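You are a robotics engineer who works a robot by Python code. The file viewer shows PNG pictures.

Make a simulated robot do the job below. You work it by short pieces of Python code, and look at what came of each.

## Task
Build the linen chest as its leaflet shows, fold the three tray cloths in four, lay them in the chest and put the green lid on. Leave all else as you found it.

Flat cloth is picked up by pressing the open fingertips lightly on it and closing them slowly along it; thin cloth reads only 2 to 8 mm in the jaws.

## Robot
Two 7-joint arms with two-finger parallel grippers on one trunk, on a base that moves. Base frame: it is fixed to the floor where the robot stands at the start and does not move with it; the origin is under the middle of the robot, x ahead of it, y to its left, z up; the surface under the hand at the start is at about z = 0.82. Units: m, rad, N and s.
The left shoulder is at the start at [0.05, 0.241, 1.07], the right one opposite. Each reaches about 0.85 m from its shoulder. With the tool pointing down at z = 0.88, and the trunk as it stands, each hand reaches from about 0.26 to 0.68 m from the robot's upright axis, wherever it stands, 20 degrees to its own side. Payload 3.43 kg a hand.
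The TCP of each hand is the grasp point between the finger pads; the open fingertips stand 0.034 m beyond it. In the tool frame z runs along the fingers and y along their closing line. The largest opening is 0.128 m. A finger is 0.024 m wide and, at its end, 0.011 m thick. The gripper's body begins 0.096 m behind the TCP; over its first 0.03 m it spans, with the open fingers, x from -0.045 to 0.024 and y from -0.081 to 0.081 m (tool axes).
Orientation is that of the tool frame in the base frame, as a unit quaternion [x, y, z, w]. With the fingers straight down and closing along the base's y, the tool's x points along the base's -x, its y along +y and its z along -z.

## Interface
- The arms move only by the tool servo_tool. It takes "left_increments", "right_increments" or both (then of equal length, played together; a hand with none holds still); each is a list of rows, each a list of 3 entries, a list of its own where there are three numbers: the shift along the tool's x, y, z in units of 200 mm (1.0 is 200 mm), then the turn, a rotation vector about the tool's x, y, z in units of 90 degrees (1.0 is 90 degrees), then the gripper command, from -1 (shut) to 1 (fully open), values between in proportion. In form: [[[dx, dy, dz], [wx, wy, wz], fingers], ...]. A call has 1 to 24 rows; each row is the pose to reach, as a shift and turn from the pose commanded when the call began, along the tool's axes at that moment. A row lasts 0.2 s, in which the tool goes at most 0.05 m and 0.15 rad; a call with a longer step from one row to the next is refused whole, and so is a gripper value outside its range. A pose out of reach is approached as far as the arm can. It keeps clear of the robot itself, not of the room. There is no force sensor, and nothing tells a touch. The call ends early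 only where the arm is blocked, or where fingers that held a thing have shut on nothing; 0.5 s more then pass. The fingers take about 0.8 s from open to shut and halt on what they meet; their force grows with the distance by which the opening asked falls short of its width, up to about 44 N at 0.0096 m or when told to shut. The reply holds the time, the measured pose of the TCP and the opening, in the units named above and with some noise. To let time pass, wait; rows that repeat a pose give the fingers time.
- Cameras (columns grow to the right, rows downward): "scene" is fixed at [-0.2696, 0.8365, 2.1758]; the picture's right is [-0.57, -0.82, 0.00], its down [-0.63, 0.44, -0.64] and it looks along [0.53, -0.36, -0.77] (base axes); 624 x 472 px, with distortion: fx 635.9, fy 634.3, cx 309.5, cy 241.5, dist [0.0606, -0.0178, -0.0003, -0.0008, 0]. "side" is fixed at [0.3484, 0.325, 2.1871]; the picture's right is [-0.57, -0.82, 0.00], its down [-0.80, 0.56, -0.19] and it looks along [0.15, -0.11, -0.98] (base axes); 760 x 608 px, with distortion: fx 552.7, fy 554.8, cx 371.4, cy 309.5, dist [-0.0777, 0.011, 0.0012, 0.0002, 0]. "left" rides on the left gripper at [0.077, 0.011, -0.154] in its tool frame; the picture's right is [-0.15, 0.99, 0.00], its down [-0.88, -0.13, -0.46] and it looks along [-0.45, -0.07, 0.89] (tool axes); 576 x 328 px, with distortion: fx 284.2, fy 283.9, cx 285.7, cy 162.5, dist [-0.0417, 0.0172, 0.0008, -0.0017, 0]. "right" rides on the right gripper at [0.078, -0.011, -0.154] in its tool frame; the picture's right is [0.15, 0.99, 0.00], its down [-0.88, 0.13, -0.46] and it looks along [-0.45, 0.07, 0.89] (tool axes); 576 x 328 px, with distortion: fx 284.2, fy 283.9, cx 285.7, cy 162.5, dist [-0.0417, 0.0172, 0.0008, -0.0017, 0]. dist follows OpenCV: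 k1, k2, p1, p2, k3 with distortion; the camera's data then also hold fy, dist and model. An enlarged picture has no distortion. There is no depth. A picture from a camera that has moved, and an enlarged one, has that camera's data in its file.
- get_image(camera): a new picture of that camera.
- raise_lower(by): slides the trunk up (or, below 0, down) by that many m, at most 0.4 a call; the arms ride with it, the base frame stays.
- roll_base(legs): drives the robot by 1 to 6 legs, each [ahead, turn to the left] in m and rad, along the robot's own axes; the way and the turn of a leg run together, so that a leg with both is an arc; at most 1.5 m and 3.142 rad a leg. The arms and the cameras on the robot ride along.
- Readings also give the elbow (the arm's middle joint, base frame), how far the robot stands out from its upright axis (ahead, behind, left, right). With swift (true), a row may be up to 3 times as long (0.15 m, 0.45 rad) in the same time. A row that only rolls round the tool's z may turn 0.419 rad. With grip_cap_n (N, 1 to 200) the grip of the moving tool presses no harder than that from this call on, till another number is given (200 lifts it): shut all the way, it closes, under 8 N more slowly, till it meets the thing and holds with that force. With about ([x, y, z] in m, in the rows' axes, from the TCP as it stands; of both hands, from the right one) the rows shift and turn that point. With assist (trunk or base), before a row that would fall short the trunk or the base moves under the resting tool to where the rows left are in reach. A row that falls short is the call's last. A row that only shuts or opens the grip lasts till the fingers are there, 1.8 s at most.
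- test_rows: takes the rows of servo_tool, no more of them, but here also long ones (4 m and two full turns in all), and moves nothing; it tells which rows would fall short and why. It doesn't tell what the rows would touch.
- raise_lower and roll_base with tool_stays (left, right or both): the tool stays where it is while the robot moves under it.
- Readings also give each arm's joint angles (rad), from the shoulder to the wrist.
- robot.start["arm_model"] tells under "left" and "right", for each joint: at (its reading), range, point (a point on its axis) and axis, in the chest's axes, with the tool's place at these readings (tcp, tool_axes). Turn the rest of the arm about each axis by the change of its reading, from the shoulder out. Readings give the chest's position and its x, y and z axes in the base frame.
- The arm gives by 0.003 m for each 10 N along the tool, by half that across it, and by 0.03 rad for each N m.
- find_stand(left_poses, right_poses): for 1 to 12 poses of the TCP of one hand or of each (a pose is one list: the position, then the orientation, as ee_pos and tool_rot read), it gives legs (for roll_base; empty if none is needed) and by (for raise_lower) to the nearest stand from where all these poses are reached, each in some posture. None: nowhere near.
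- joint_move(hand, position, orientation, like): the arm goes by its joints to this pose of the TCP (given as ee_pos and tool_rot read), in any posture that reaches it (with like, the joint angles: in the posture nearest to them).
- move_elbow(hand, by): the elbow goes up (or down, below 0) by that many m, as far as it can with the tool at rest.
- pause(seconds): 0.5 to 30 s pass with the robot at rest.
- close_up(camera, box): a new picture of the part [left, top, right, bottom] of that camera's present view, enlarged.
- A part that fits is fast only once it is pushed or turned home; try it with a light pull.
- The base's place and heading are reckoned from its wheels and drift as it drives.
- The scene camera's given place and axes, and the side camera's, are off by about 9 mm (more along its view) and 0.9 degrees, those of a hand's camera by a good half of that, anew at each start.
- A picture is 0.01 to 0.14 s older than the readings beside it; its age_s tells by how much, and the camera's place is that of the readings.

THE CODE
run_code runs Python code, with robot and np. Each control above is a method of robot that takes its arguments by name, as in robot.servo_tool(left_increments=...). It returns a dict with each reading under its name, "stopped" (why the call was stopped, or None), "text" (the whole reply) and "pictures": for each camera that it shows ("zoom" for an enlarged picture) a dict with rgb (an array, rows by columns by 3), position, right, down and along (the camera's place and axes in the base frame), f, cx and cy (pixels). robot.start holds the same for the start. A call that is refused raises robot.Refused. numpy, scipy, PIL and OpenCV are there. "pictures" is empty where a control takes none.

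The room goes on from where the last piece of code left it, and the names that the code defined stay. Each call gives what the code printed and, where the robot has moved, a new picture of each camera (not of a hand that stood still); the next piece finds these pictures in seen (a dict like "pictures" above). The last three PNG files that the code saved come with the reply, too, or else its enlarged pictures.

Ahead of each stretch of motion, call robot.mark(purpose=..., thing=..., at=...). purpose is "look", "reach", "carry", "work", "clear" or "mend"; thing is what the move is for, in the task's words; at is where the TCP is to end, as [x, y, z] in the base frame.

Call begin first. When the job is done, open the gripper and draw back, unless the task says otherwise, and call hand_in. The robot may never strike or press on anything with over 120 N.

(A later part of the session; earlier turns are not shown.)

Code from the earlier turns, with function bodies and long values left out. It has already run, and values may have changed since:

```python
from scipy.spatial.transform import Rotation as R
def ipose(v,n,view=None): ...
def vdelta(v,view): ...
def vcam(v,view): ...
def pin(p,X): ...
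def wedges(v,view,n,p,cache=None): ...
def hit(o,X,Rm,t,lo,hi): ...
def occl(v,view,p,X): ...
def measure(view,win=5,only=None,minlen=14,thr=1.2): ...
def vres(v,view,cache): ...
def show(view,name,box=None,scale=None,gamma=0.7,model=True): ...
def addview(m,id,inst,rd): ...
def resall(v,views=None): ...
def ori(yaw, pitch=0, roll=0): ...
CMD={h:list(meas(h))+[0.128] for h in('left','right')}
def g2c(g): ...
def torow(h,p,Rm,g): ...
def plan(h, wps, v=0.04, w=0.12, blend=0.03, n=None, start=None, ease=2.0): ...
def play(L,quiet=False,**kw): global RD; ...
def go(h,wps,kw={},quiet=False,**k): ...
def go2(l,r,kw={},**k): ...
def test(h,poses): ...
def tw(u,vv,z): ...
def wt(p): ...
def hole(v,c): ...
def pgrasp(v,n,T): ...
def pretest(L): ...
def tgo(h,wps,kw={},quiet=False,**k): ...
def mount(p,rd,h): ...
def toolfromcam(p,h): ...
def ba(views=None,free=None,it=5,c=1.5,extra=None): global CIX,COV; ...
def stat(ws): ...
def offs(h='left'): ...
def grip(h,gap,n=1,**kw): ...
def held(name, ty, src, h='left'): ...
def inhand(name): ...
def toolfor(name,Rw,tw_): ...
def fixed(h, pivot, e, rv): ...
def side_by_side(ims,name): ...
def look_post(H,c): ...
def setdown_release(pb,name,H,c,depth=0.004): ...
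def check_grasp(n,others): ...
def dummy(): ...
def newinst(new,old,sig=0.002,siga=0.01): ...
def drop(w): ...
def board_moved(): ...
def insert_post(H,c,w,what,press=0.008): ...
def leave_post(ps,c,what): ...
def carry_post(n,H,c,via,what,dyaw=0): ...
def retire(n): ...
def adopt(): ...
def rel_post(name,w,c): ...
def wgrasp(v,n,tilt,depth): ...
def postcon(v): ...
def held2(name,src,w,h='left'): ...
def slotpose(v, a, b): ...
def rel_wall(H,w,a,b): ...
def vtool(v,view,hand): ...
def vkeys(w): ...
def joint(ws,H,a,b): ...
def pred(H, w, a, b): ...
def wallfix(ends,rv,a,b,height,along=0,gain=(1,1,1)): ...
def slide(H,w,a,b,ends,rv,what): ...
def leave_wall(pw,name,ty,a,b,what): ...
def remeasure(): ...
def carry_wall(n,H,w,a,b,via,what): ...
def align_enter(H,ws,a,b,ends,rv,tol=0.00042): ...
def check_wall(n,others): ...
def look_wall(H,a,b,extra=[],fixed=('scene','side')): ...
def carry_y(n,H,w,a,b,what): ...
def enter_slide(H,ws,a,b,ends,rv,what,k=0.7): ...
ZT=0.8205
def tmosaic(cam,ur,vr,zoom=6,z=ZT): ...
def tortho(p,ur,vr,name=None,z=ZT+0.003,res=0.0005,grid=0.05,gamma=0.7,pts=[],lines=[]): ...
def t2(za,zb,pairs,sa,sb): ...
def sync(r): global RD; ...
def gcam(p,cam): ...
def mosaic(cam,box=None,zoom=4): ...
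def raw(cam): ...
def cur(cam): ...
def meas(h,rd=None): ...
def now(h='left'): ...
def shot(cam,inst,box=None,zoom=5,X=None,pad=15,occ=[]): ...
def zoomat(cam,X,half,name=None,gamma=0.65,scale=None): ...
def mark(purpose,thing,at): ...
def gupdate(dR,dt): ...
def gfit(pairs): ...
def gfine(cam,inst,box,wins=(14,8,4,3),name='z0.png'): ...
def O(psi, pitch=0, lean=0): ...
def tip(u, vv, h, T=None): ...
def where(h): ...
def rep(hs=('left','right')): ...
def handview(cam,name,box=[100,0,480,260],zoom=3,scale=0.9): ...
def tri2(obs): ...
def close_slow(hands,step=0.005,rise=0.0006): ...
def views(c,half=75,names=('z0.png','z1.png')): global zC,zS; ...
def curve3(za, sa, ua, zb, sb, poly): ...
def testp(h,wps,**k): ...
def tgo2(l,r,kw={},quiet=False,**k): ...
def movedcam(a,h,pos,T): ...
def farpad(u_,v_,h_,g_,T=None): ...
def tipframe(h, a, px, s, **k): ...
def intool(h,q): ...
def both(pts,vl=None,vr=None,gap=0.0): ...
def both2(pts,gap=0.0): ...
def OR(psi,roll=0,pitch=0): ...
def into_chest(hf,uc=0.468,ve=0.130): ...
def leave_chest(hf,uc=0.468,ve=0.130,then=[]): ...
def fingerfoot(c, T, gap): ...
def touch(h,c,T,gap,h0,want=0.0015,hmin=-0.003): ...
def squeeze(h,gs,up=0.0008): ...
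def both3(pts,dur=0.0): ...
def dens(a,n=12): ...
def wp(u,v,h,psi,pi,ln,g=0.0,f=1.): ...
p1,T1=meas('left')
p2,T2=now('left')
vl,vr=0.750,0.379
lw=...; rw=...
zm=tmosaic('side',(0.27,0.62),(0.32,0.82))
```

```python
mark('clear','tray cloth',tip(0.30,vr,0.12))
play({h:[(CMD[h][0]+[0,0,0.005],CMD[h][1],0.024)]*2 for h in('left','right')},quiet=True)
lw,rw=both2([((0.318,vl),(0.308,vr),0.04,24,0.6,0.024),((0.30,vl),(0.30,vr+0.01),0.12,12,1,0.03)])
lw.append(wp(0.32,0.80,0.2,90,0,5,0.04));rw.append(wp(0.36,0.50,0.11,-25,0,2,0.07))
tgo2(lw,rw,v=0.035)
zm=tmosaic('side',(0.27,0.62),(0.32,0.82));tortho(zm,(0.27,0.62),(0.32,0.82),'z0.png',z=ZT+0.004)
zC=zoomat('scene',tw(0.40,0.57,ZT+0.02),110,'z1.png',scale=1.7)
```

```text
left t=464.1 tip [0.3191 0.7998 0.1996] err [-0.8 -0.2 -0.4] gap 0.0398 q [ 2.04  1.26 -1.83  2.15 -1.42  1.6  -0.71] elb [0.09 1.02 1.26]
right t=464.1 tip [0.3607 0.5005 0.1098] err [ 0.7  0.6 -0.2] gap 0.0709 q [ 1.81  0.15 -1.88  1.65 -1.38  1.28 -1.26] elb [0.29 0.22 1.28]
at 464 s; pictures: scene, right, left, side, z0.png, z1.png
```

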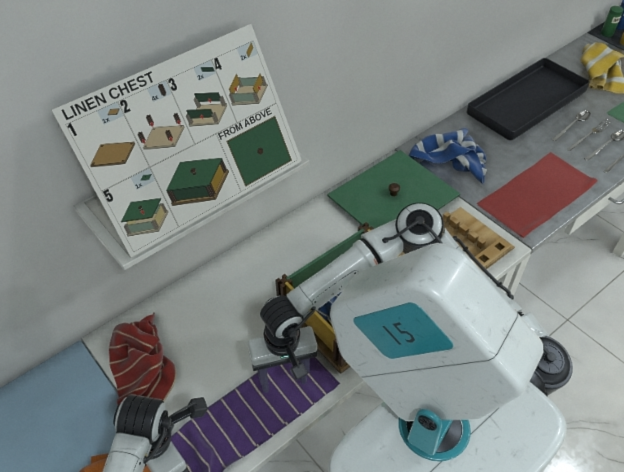

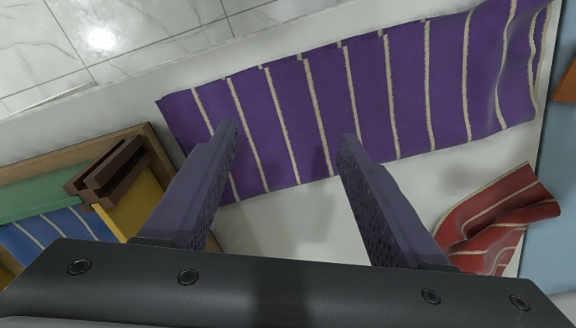

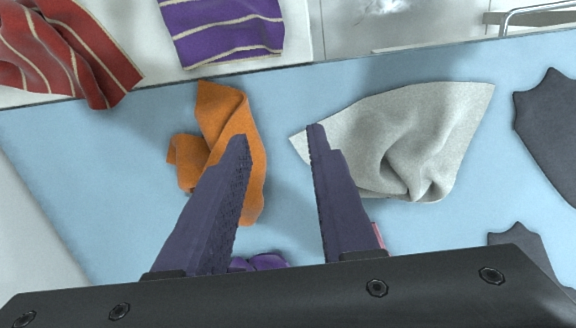

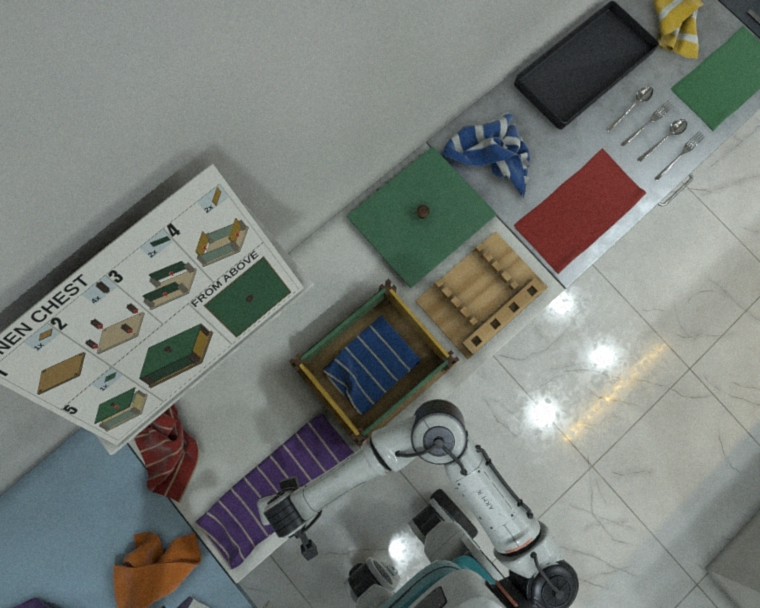

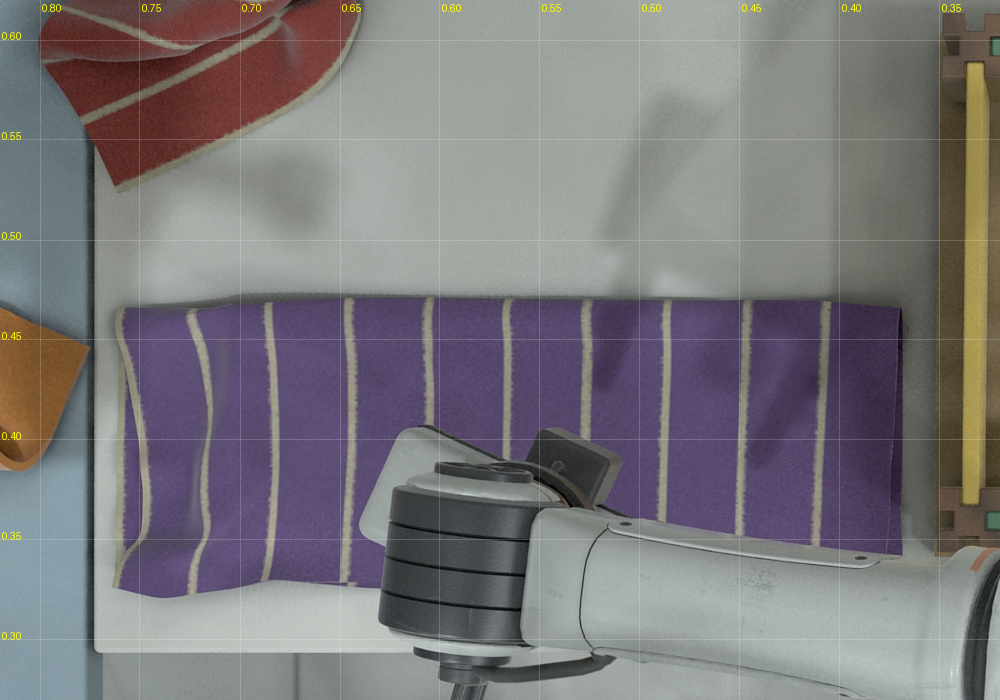

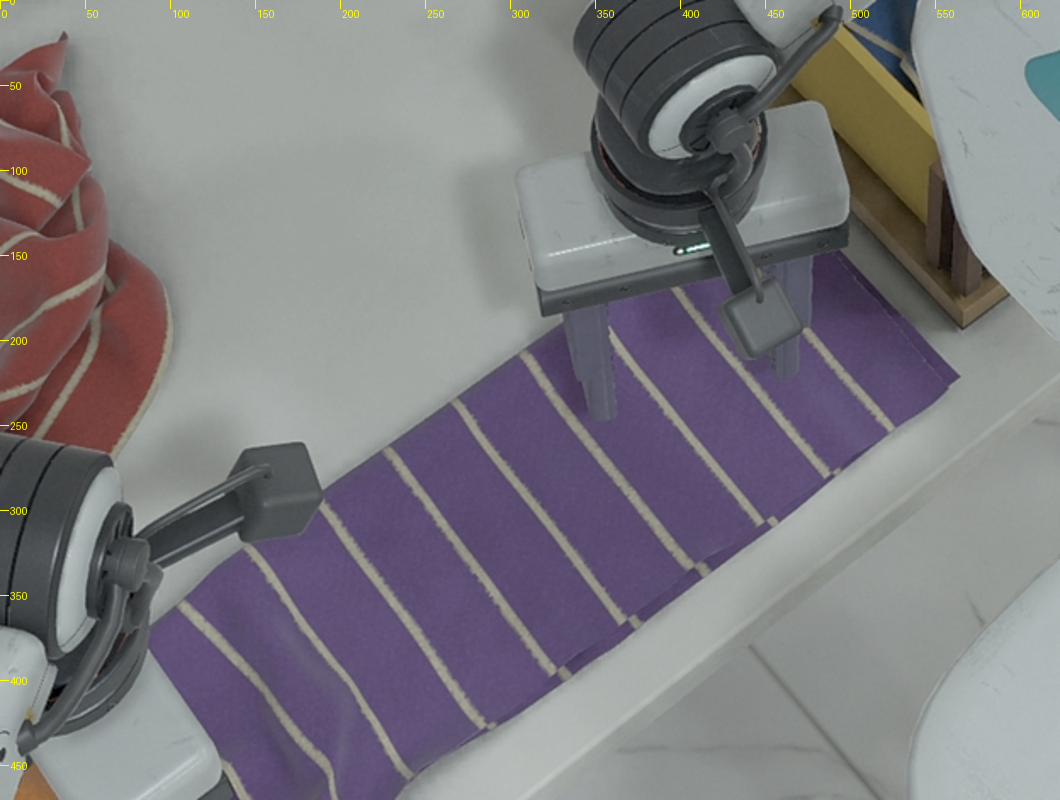

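```python
pm=(0.402,0.565);T=O(0)
mark('reach','tray cloth',tip(*pm,0.0,T))
tgo('right',[(tip(pm[0]-0.003,pm[1]-0.004,0.04,T),T,0.07),(tip(*pm,0.008,T),T,0.07,0.6),(tip(*pm,-0.0012,T),T,0.07,0.25)],v=0.035,blend=0.015)
print((offs('right')[0]*1e3).round(2))
zC=zoomat('scene',tw(0.39,0.565,ZT+0.02),45,'z1.png',scale=1.7)
```

```text
right t=466.5 tip [0.4033 0.5661 0.0009] err [1.3 1.  2.1] gap 0.0699 q [ 1.52 -0.13 -1.94  1.12 -1.46  1.22 -1.89] elb [0.29 0.3  1.19]
[1.07 1.24 1.95]
at 467 s; pictures: scene, right, side, z1.png
```

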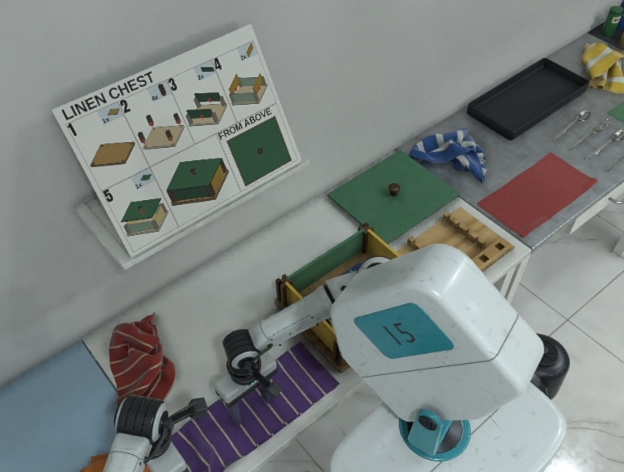

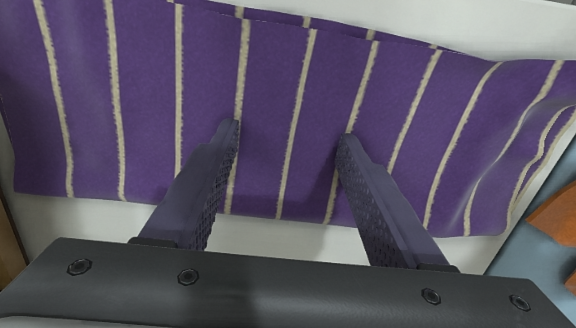

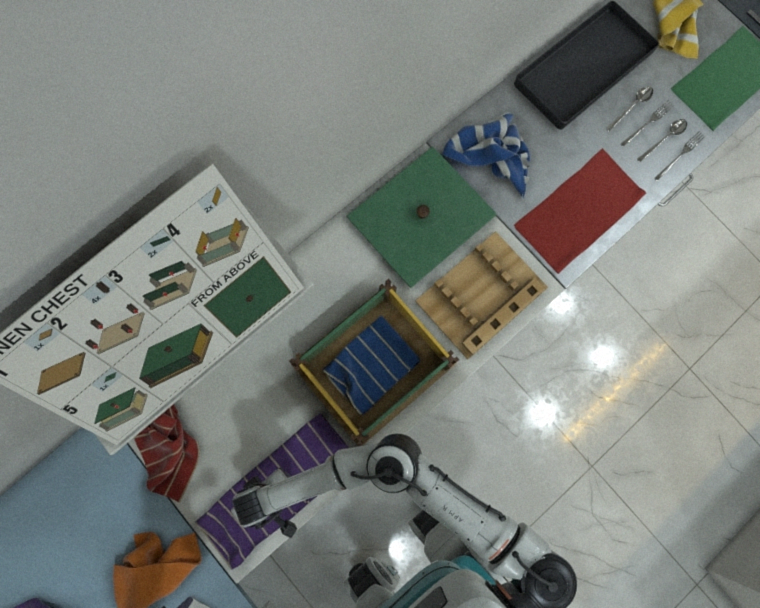

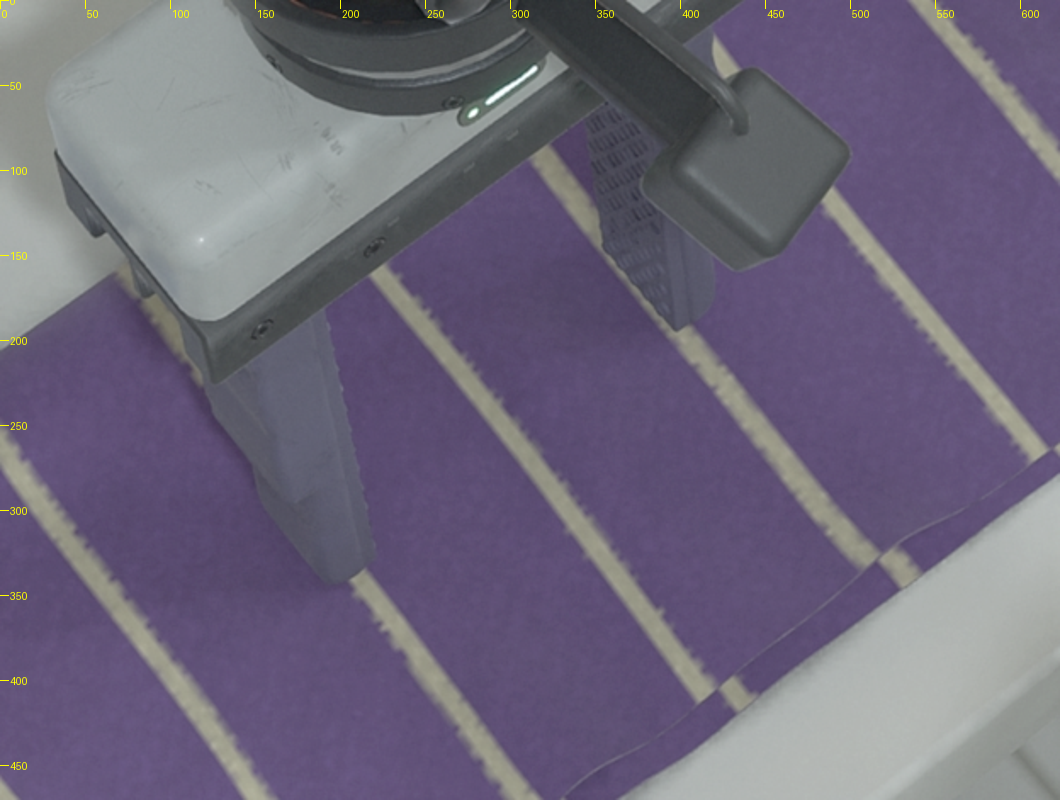

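```python
mark('work','tray cloth',CMD['right'][0])
CMDp=CMD['right'][0].copy()
play({'right':[(CMDp+[0,0,-0.0005+3e-4*(i%2)],CMD['right'][1],g_) for i,g_ in enumerate([0.07,0.066,0.062,0.058,0.054,0.050,0.046,0.042,0.042])]})
zC=zoomat('scene',tw(0.38,0.565,ZT+0.02),55,'z1.png',scale=1.7)
aR=handview('right','z2.png',[120,0,460,230],zoom=3,scale=1.1)
```

```text
right t=469.7 tip [0.4033 0.5663 0.0009] err [1.1 1.2 2.6] gap 0.0422 q [ 1.52 -0.13 -1.94  1.12 -1.46  1.22 -1.89] elb [0.29 0.3  1.19]
at 470 s; pictures: scene, right, side, z1.png, z2.png
```

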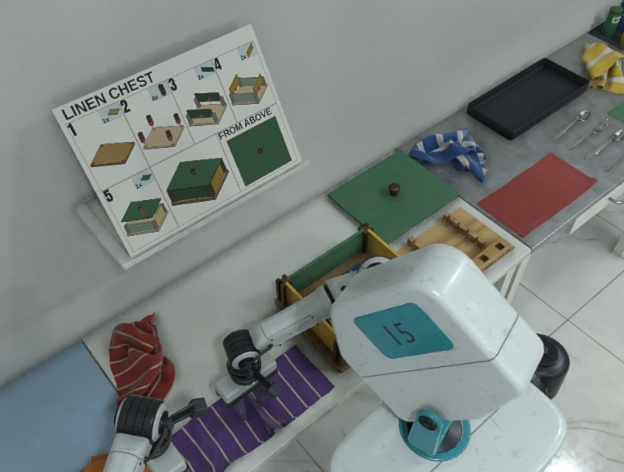

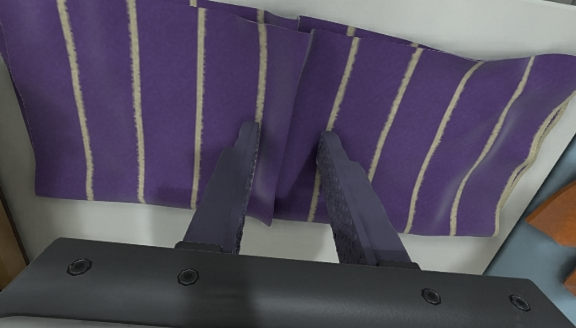

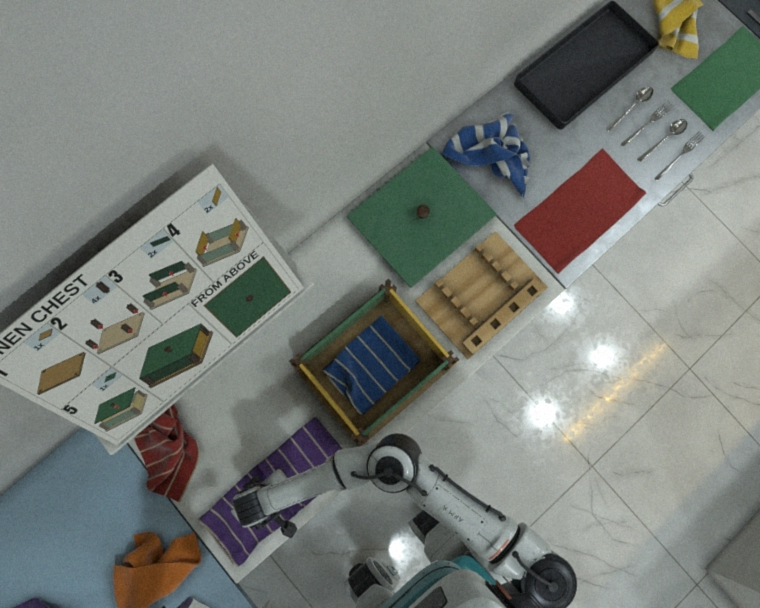

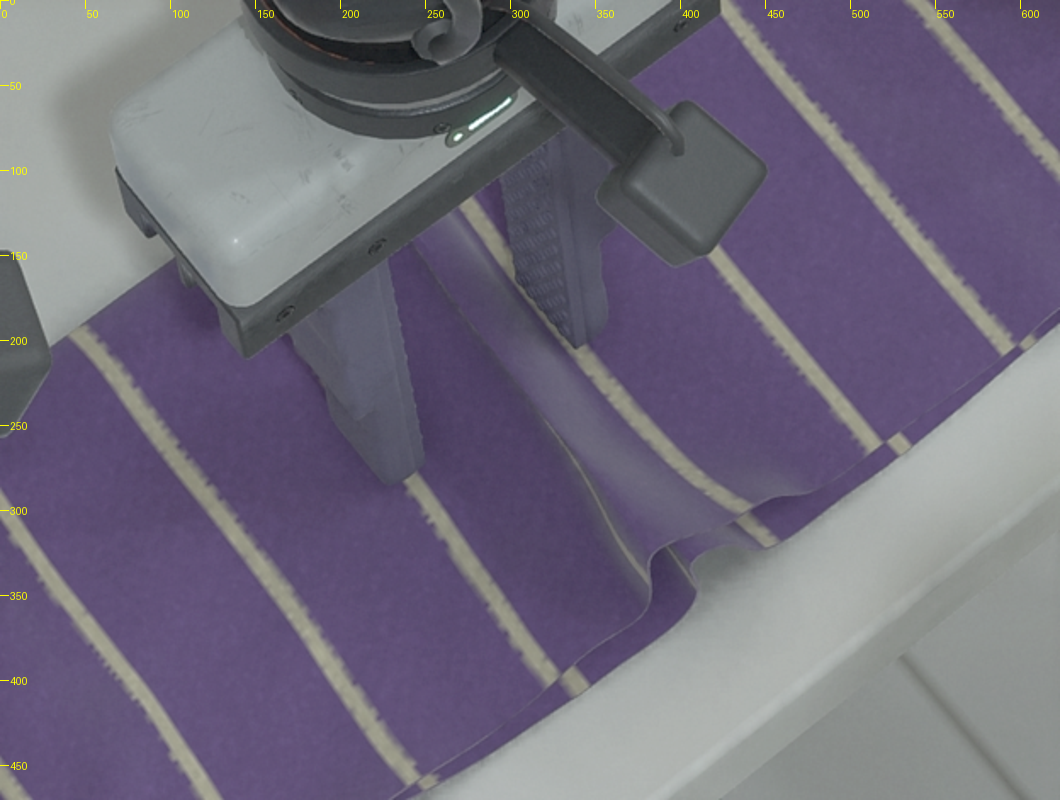

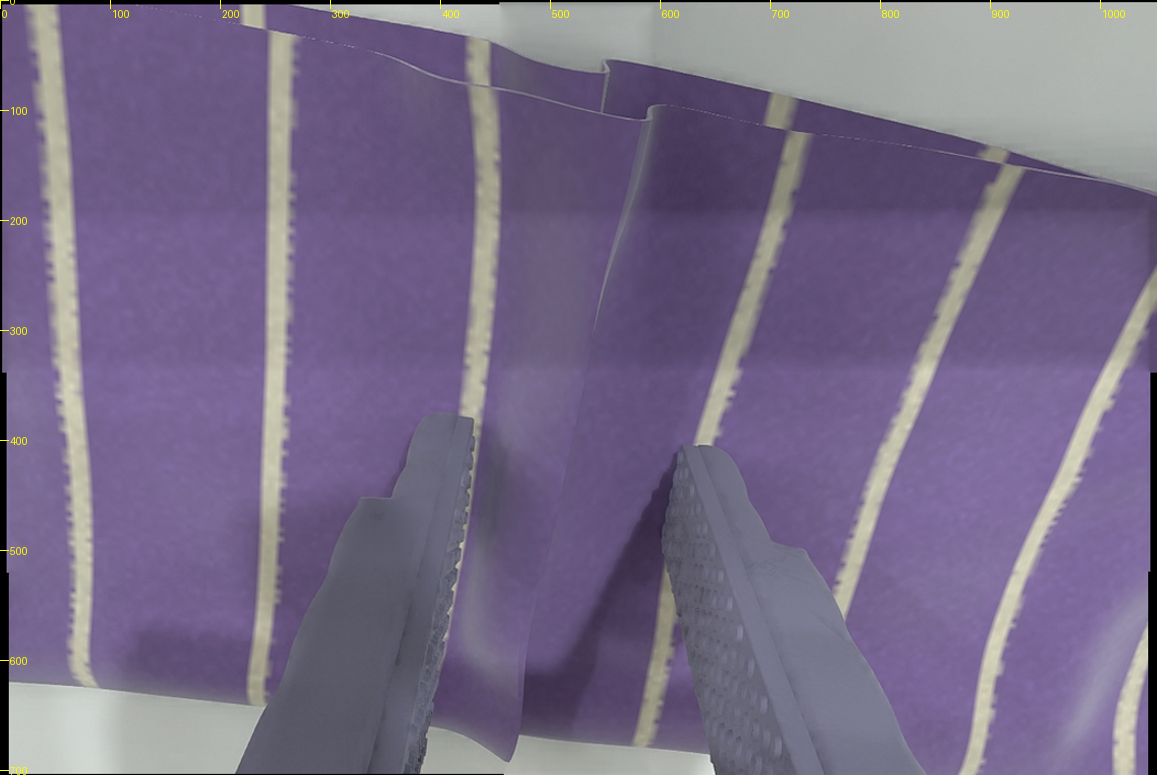

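```python
play({'right':[(CMDp+[0,0,-0.0005+3e-4*(i%2)],CMD['right'][1],g_) for i,g_ in enumerate([0.038,0.034,0.030,0.026,0.022,0.018,0.014,0.009,0.0,0.0])]})
zC=zoomat('scene',tw(0.38,0.565,ZT+0.02),55,'z1.png',scale=1.7)
aR=handview('right','z2.png',[120,0,460,230],zoom=3,scale=1.1)
```

```text
right t=488.4 tip [0.4035 0.5658 0.001 ] err [1.3 0.8 2.4] gap 0.0026 q [ 1.52 -0.13 -1.94  1.13 -1.46  1.22 -1.89] elb [0.29 0.3  1.19]
at 488 s; pictures: scene, right, side, z1.png, z2.png
```

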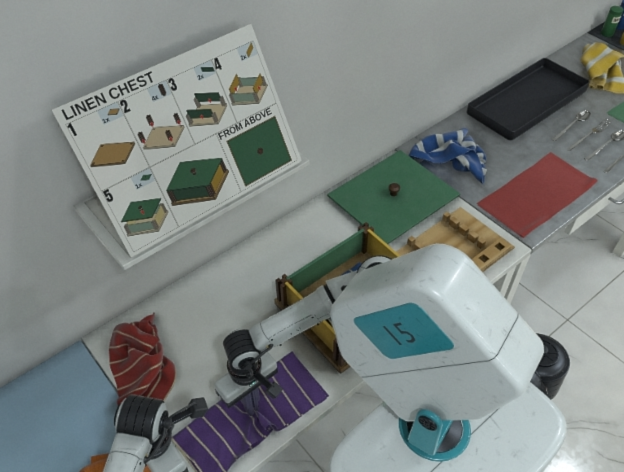

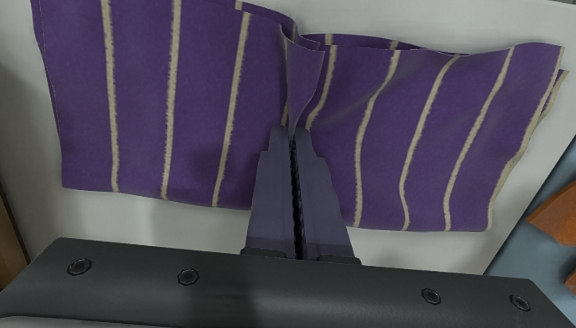

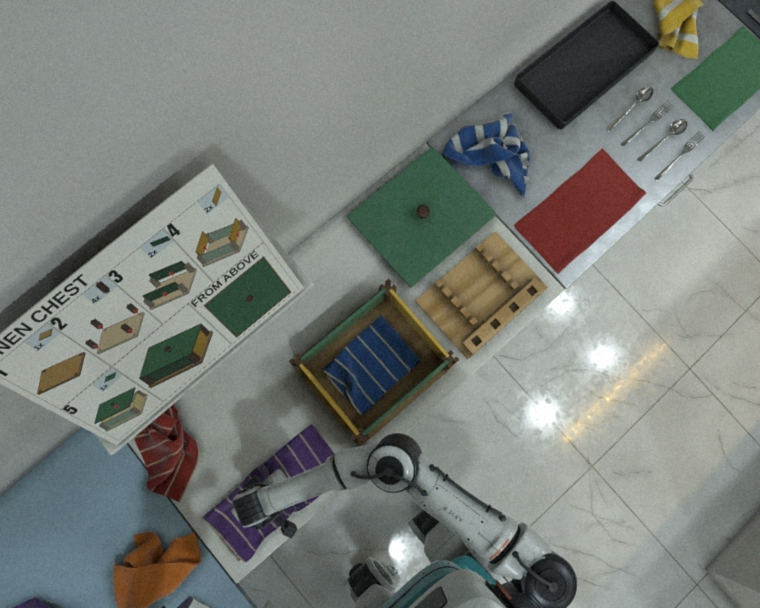

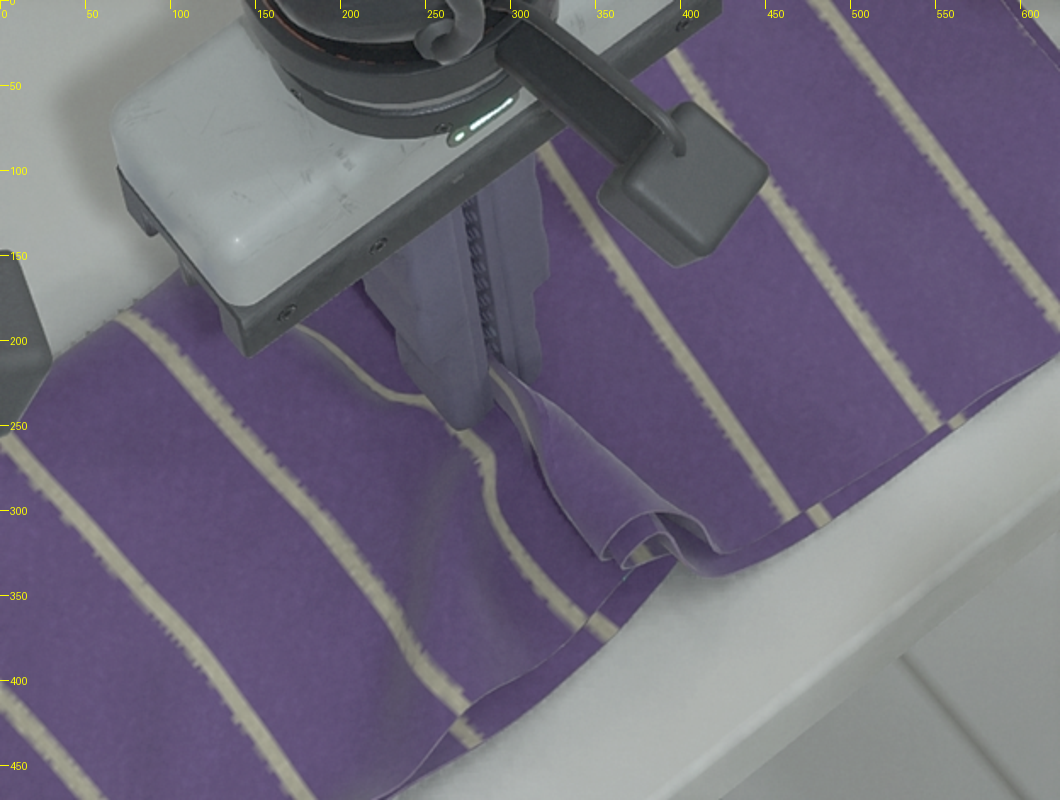

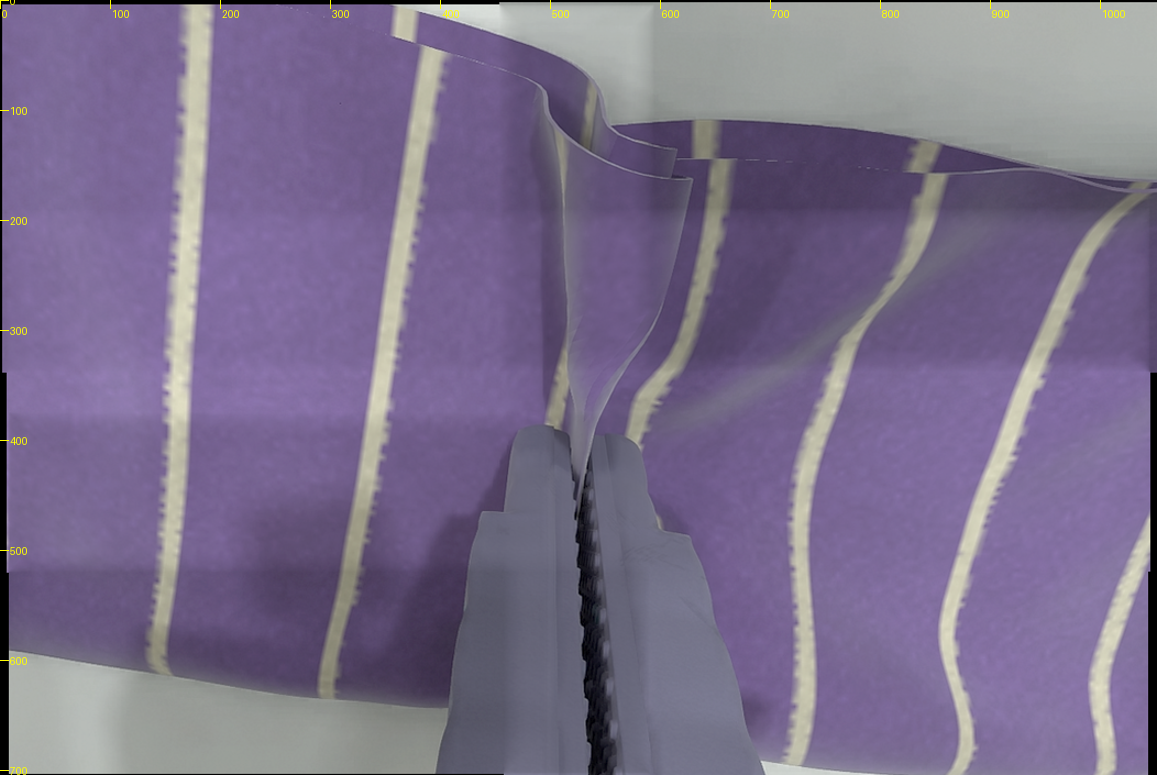

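```python
T=CMD['right'][1]
mark('work','tray cloth',tip(0.402,0.565,0.21,T))
tgo('right',[(tip(0.402,0.565,0.075,T),T,0.0)],v=0.02)
zC=zoomat('scene',tw(0.38,0.565,ZT+0.05),60,'z1.png',scale=1.7)
aR=handview('right','z2.png',[120,0,460,230],zoom=3,scale=1.1)
zS=zoomat('side',tw(0.40,0.565,ZT+0.04),80,'z0.png',scale=1.4)
```

```text
right t=490.1 tip [0.403  0.5653 0.0751] err [0.8 0.3 0.1] gap 0.0026 q [ 1.66 -0.1  -1.87  1.21 -1.38  1.31 -1.87] elb [0.3  0.29 1.24]
at 490 s; pictures: scene, right, side, z1.png, z2.png, z0.png
```

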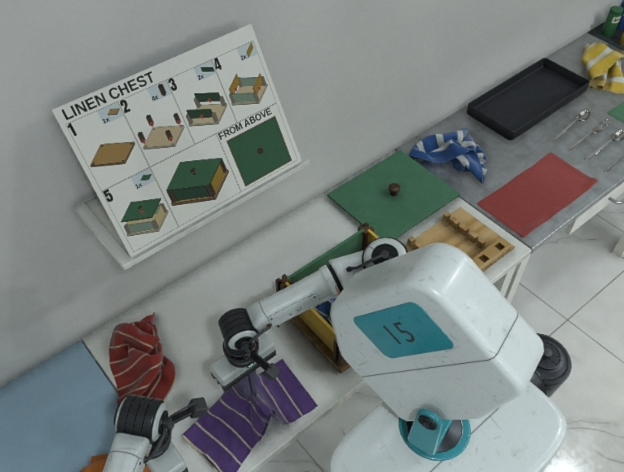

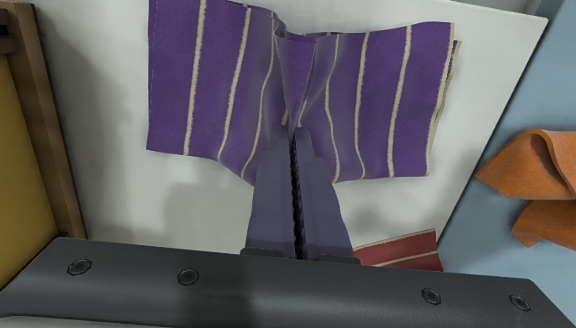

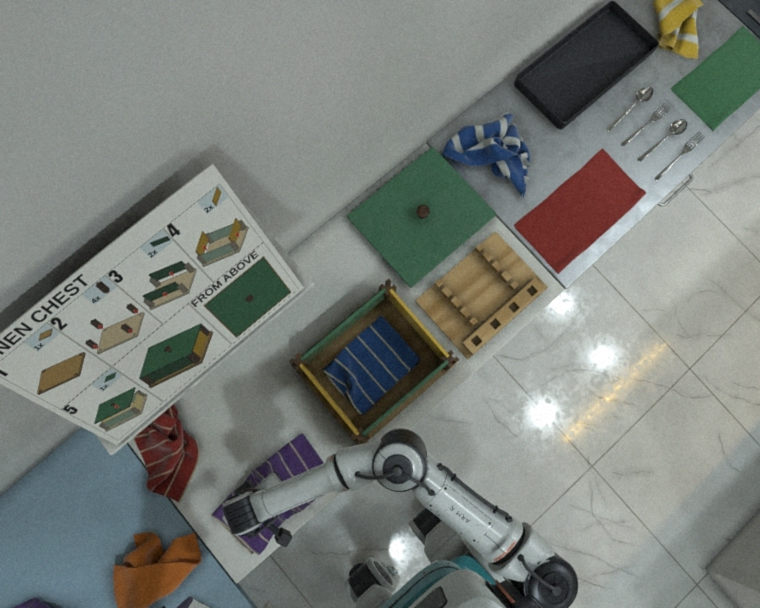

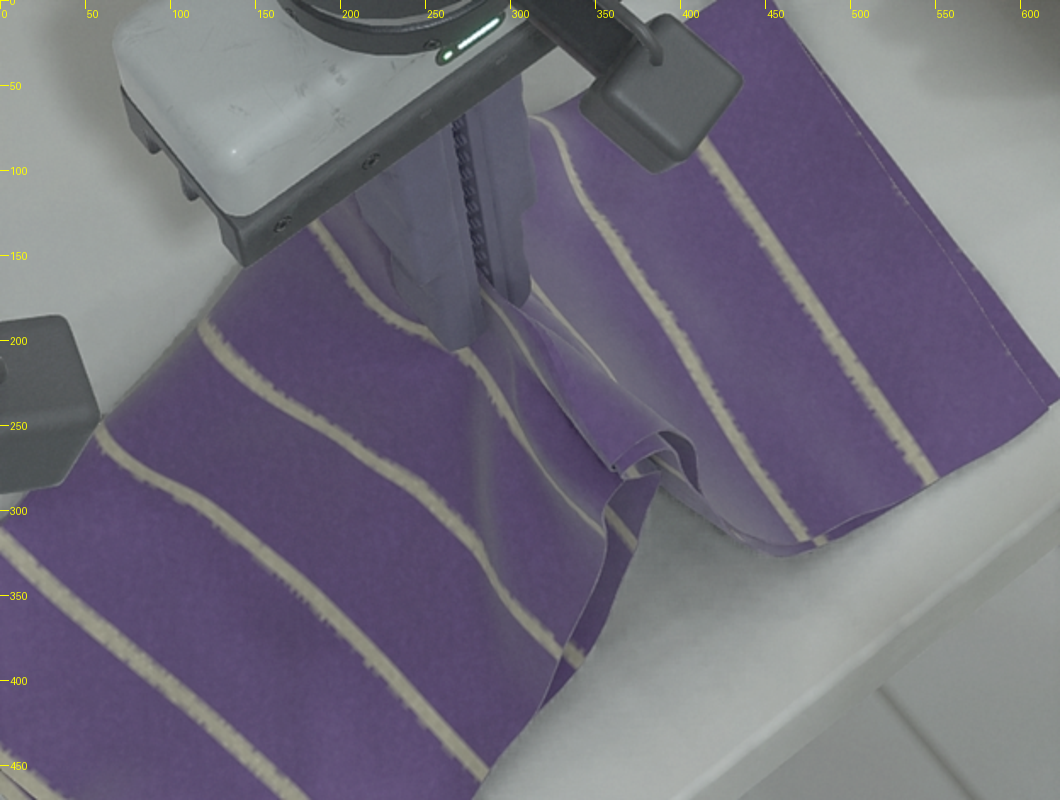

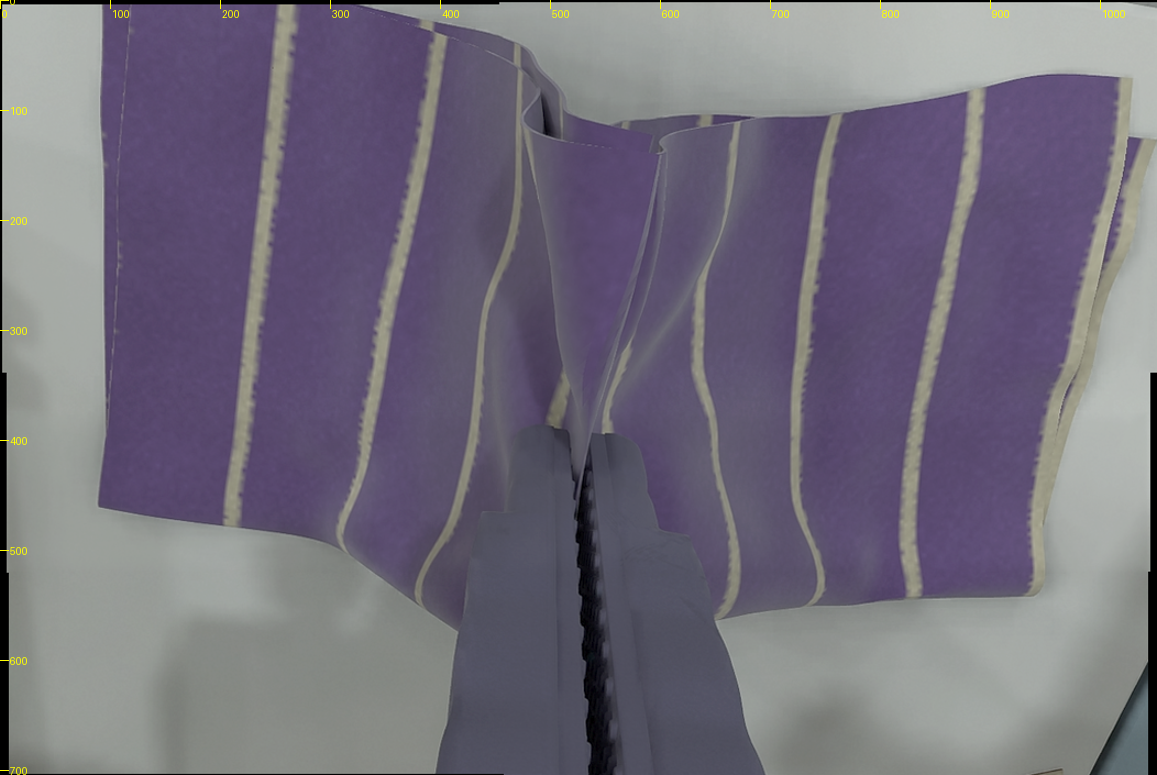

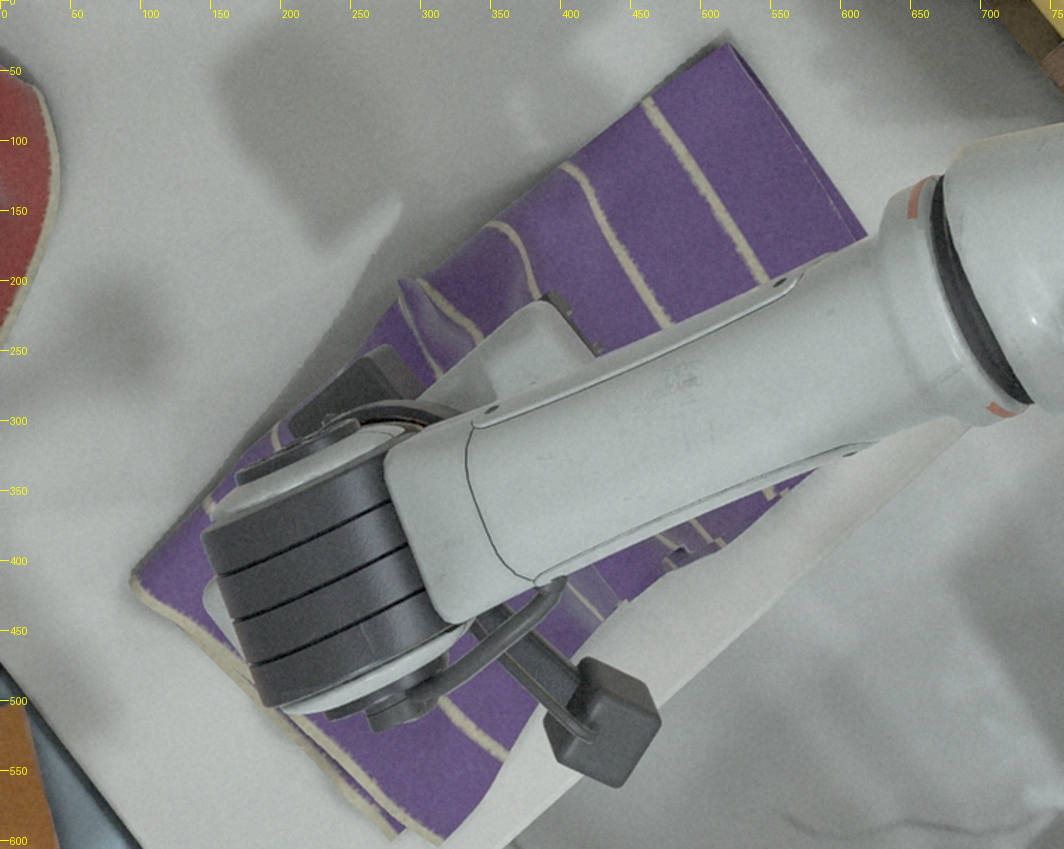

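```python
tgo('right',[(tip(0.405,0.555,0.21,T),T,0.0)],v=0.025)
zC=zoomat('scene',tw(0.40,0.555,ZT+0.12),70,'z1.png',scale=1.7)
aL=handview('left','z2.png',[60,0,400,200],zoom=3,scale=1.1)
zS=zoomat('side',tw(0.40,0.555,ZT+0.12),80,'z0.png',scale=1.4)
```

```text
right t=492.0 tip [0.4058 0.5554 0.2105] err [0.6 0.5 0.5] gap 0.0026 q [ 1.87 -0.05 -1.71  1.2  -1.24  1.54 -1.91] elb [0.29 0.28 1.3 ]
at 494 s; pictures: scene, right, side, z1.png, z2.png, z0.png
```

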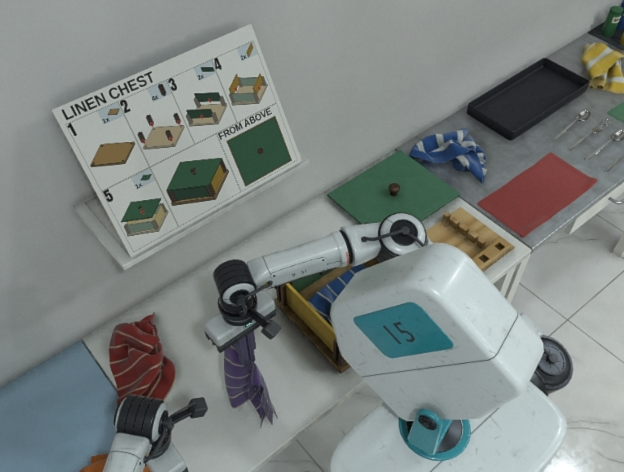

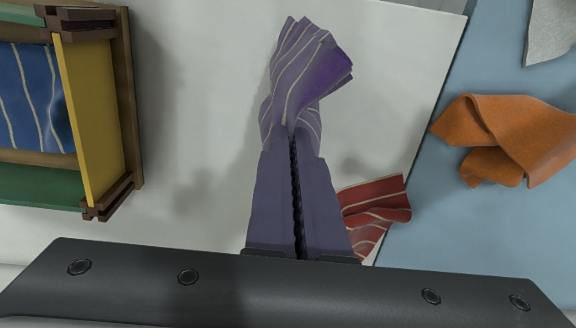

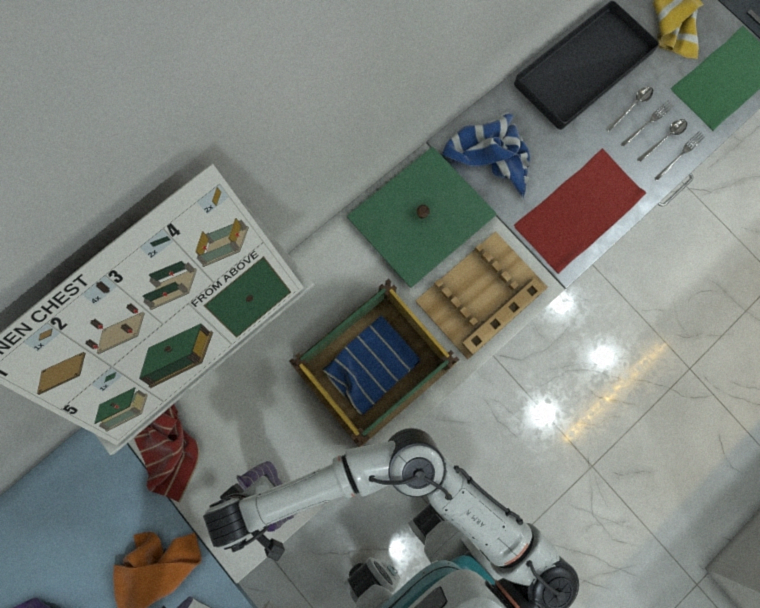

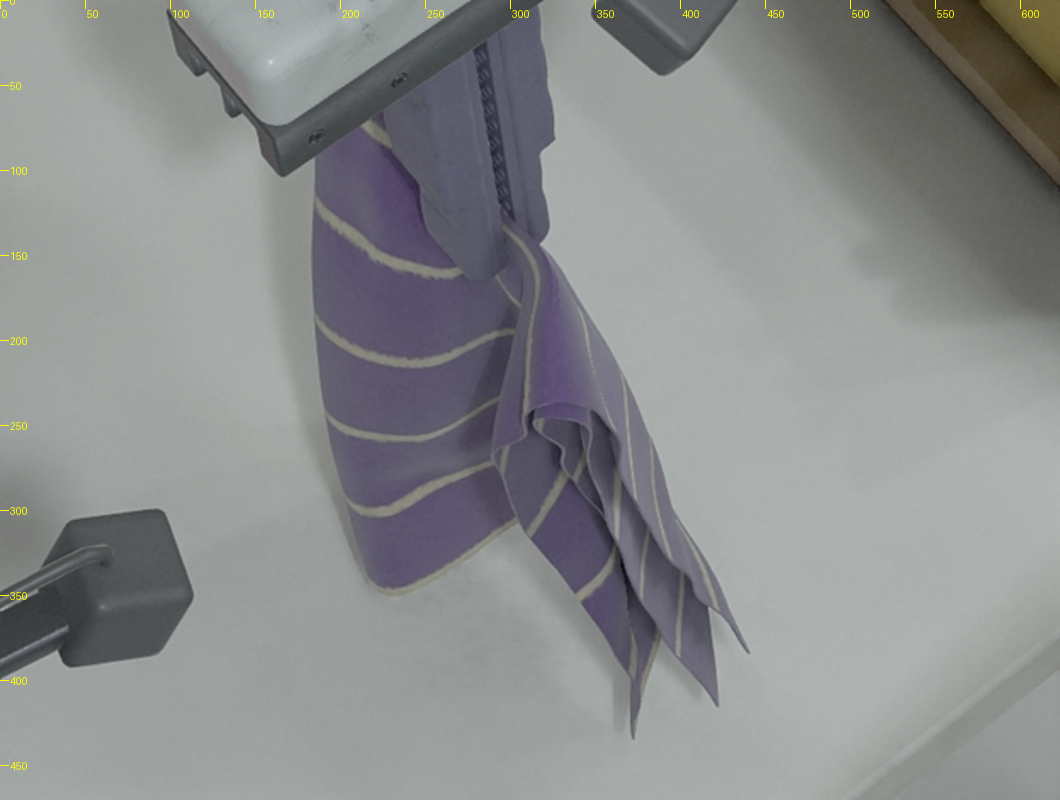

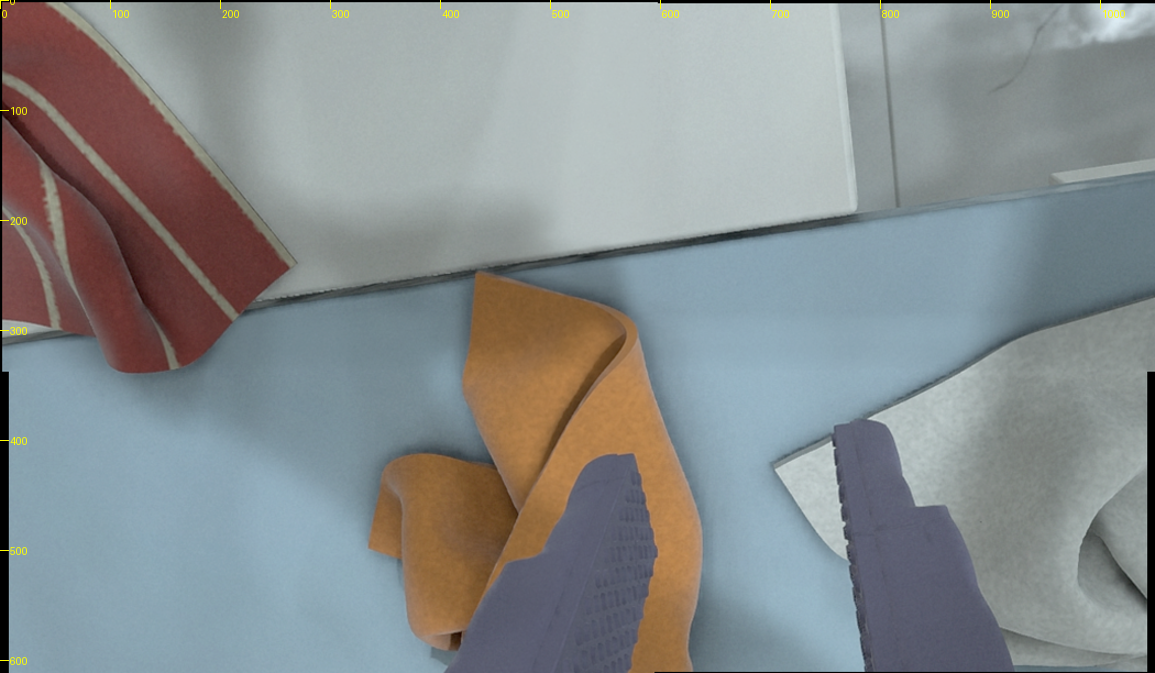

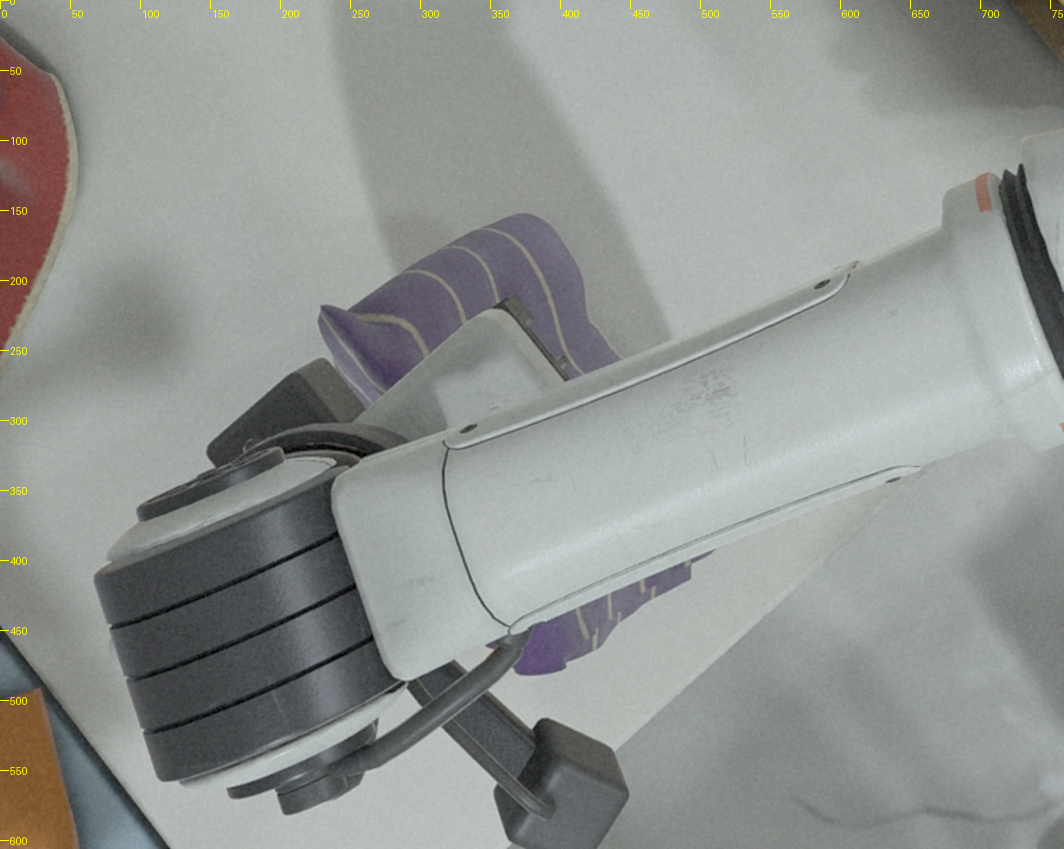

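```python
W=into_chest(0.027,uc=0.475,ve=0.138)
mark('carry','tray cloth',W[-1][0])
tgo('right',W,v=0.028,blend=0.04)
views((0.47,0.21,ZT+0.04),70)
aR=handview('right','z2.png',[100,0,576,328],zoom=2,scale=1.2)
```

```text
right t=499.2 tip [0.4771 0.1385 0.0436] err [1.9 0.5 0.7] gap 0.0026 q [ 1.39  0.96 -1.6   1.16 -1.25  1.3  -3.01] elb [0.18 0.   1.18]
at 499 s; pictures: scene, right, side, z0.png, z1.png, z2.png
```

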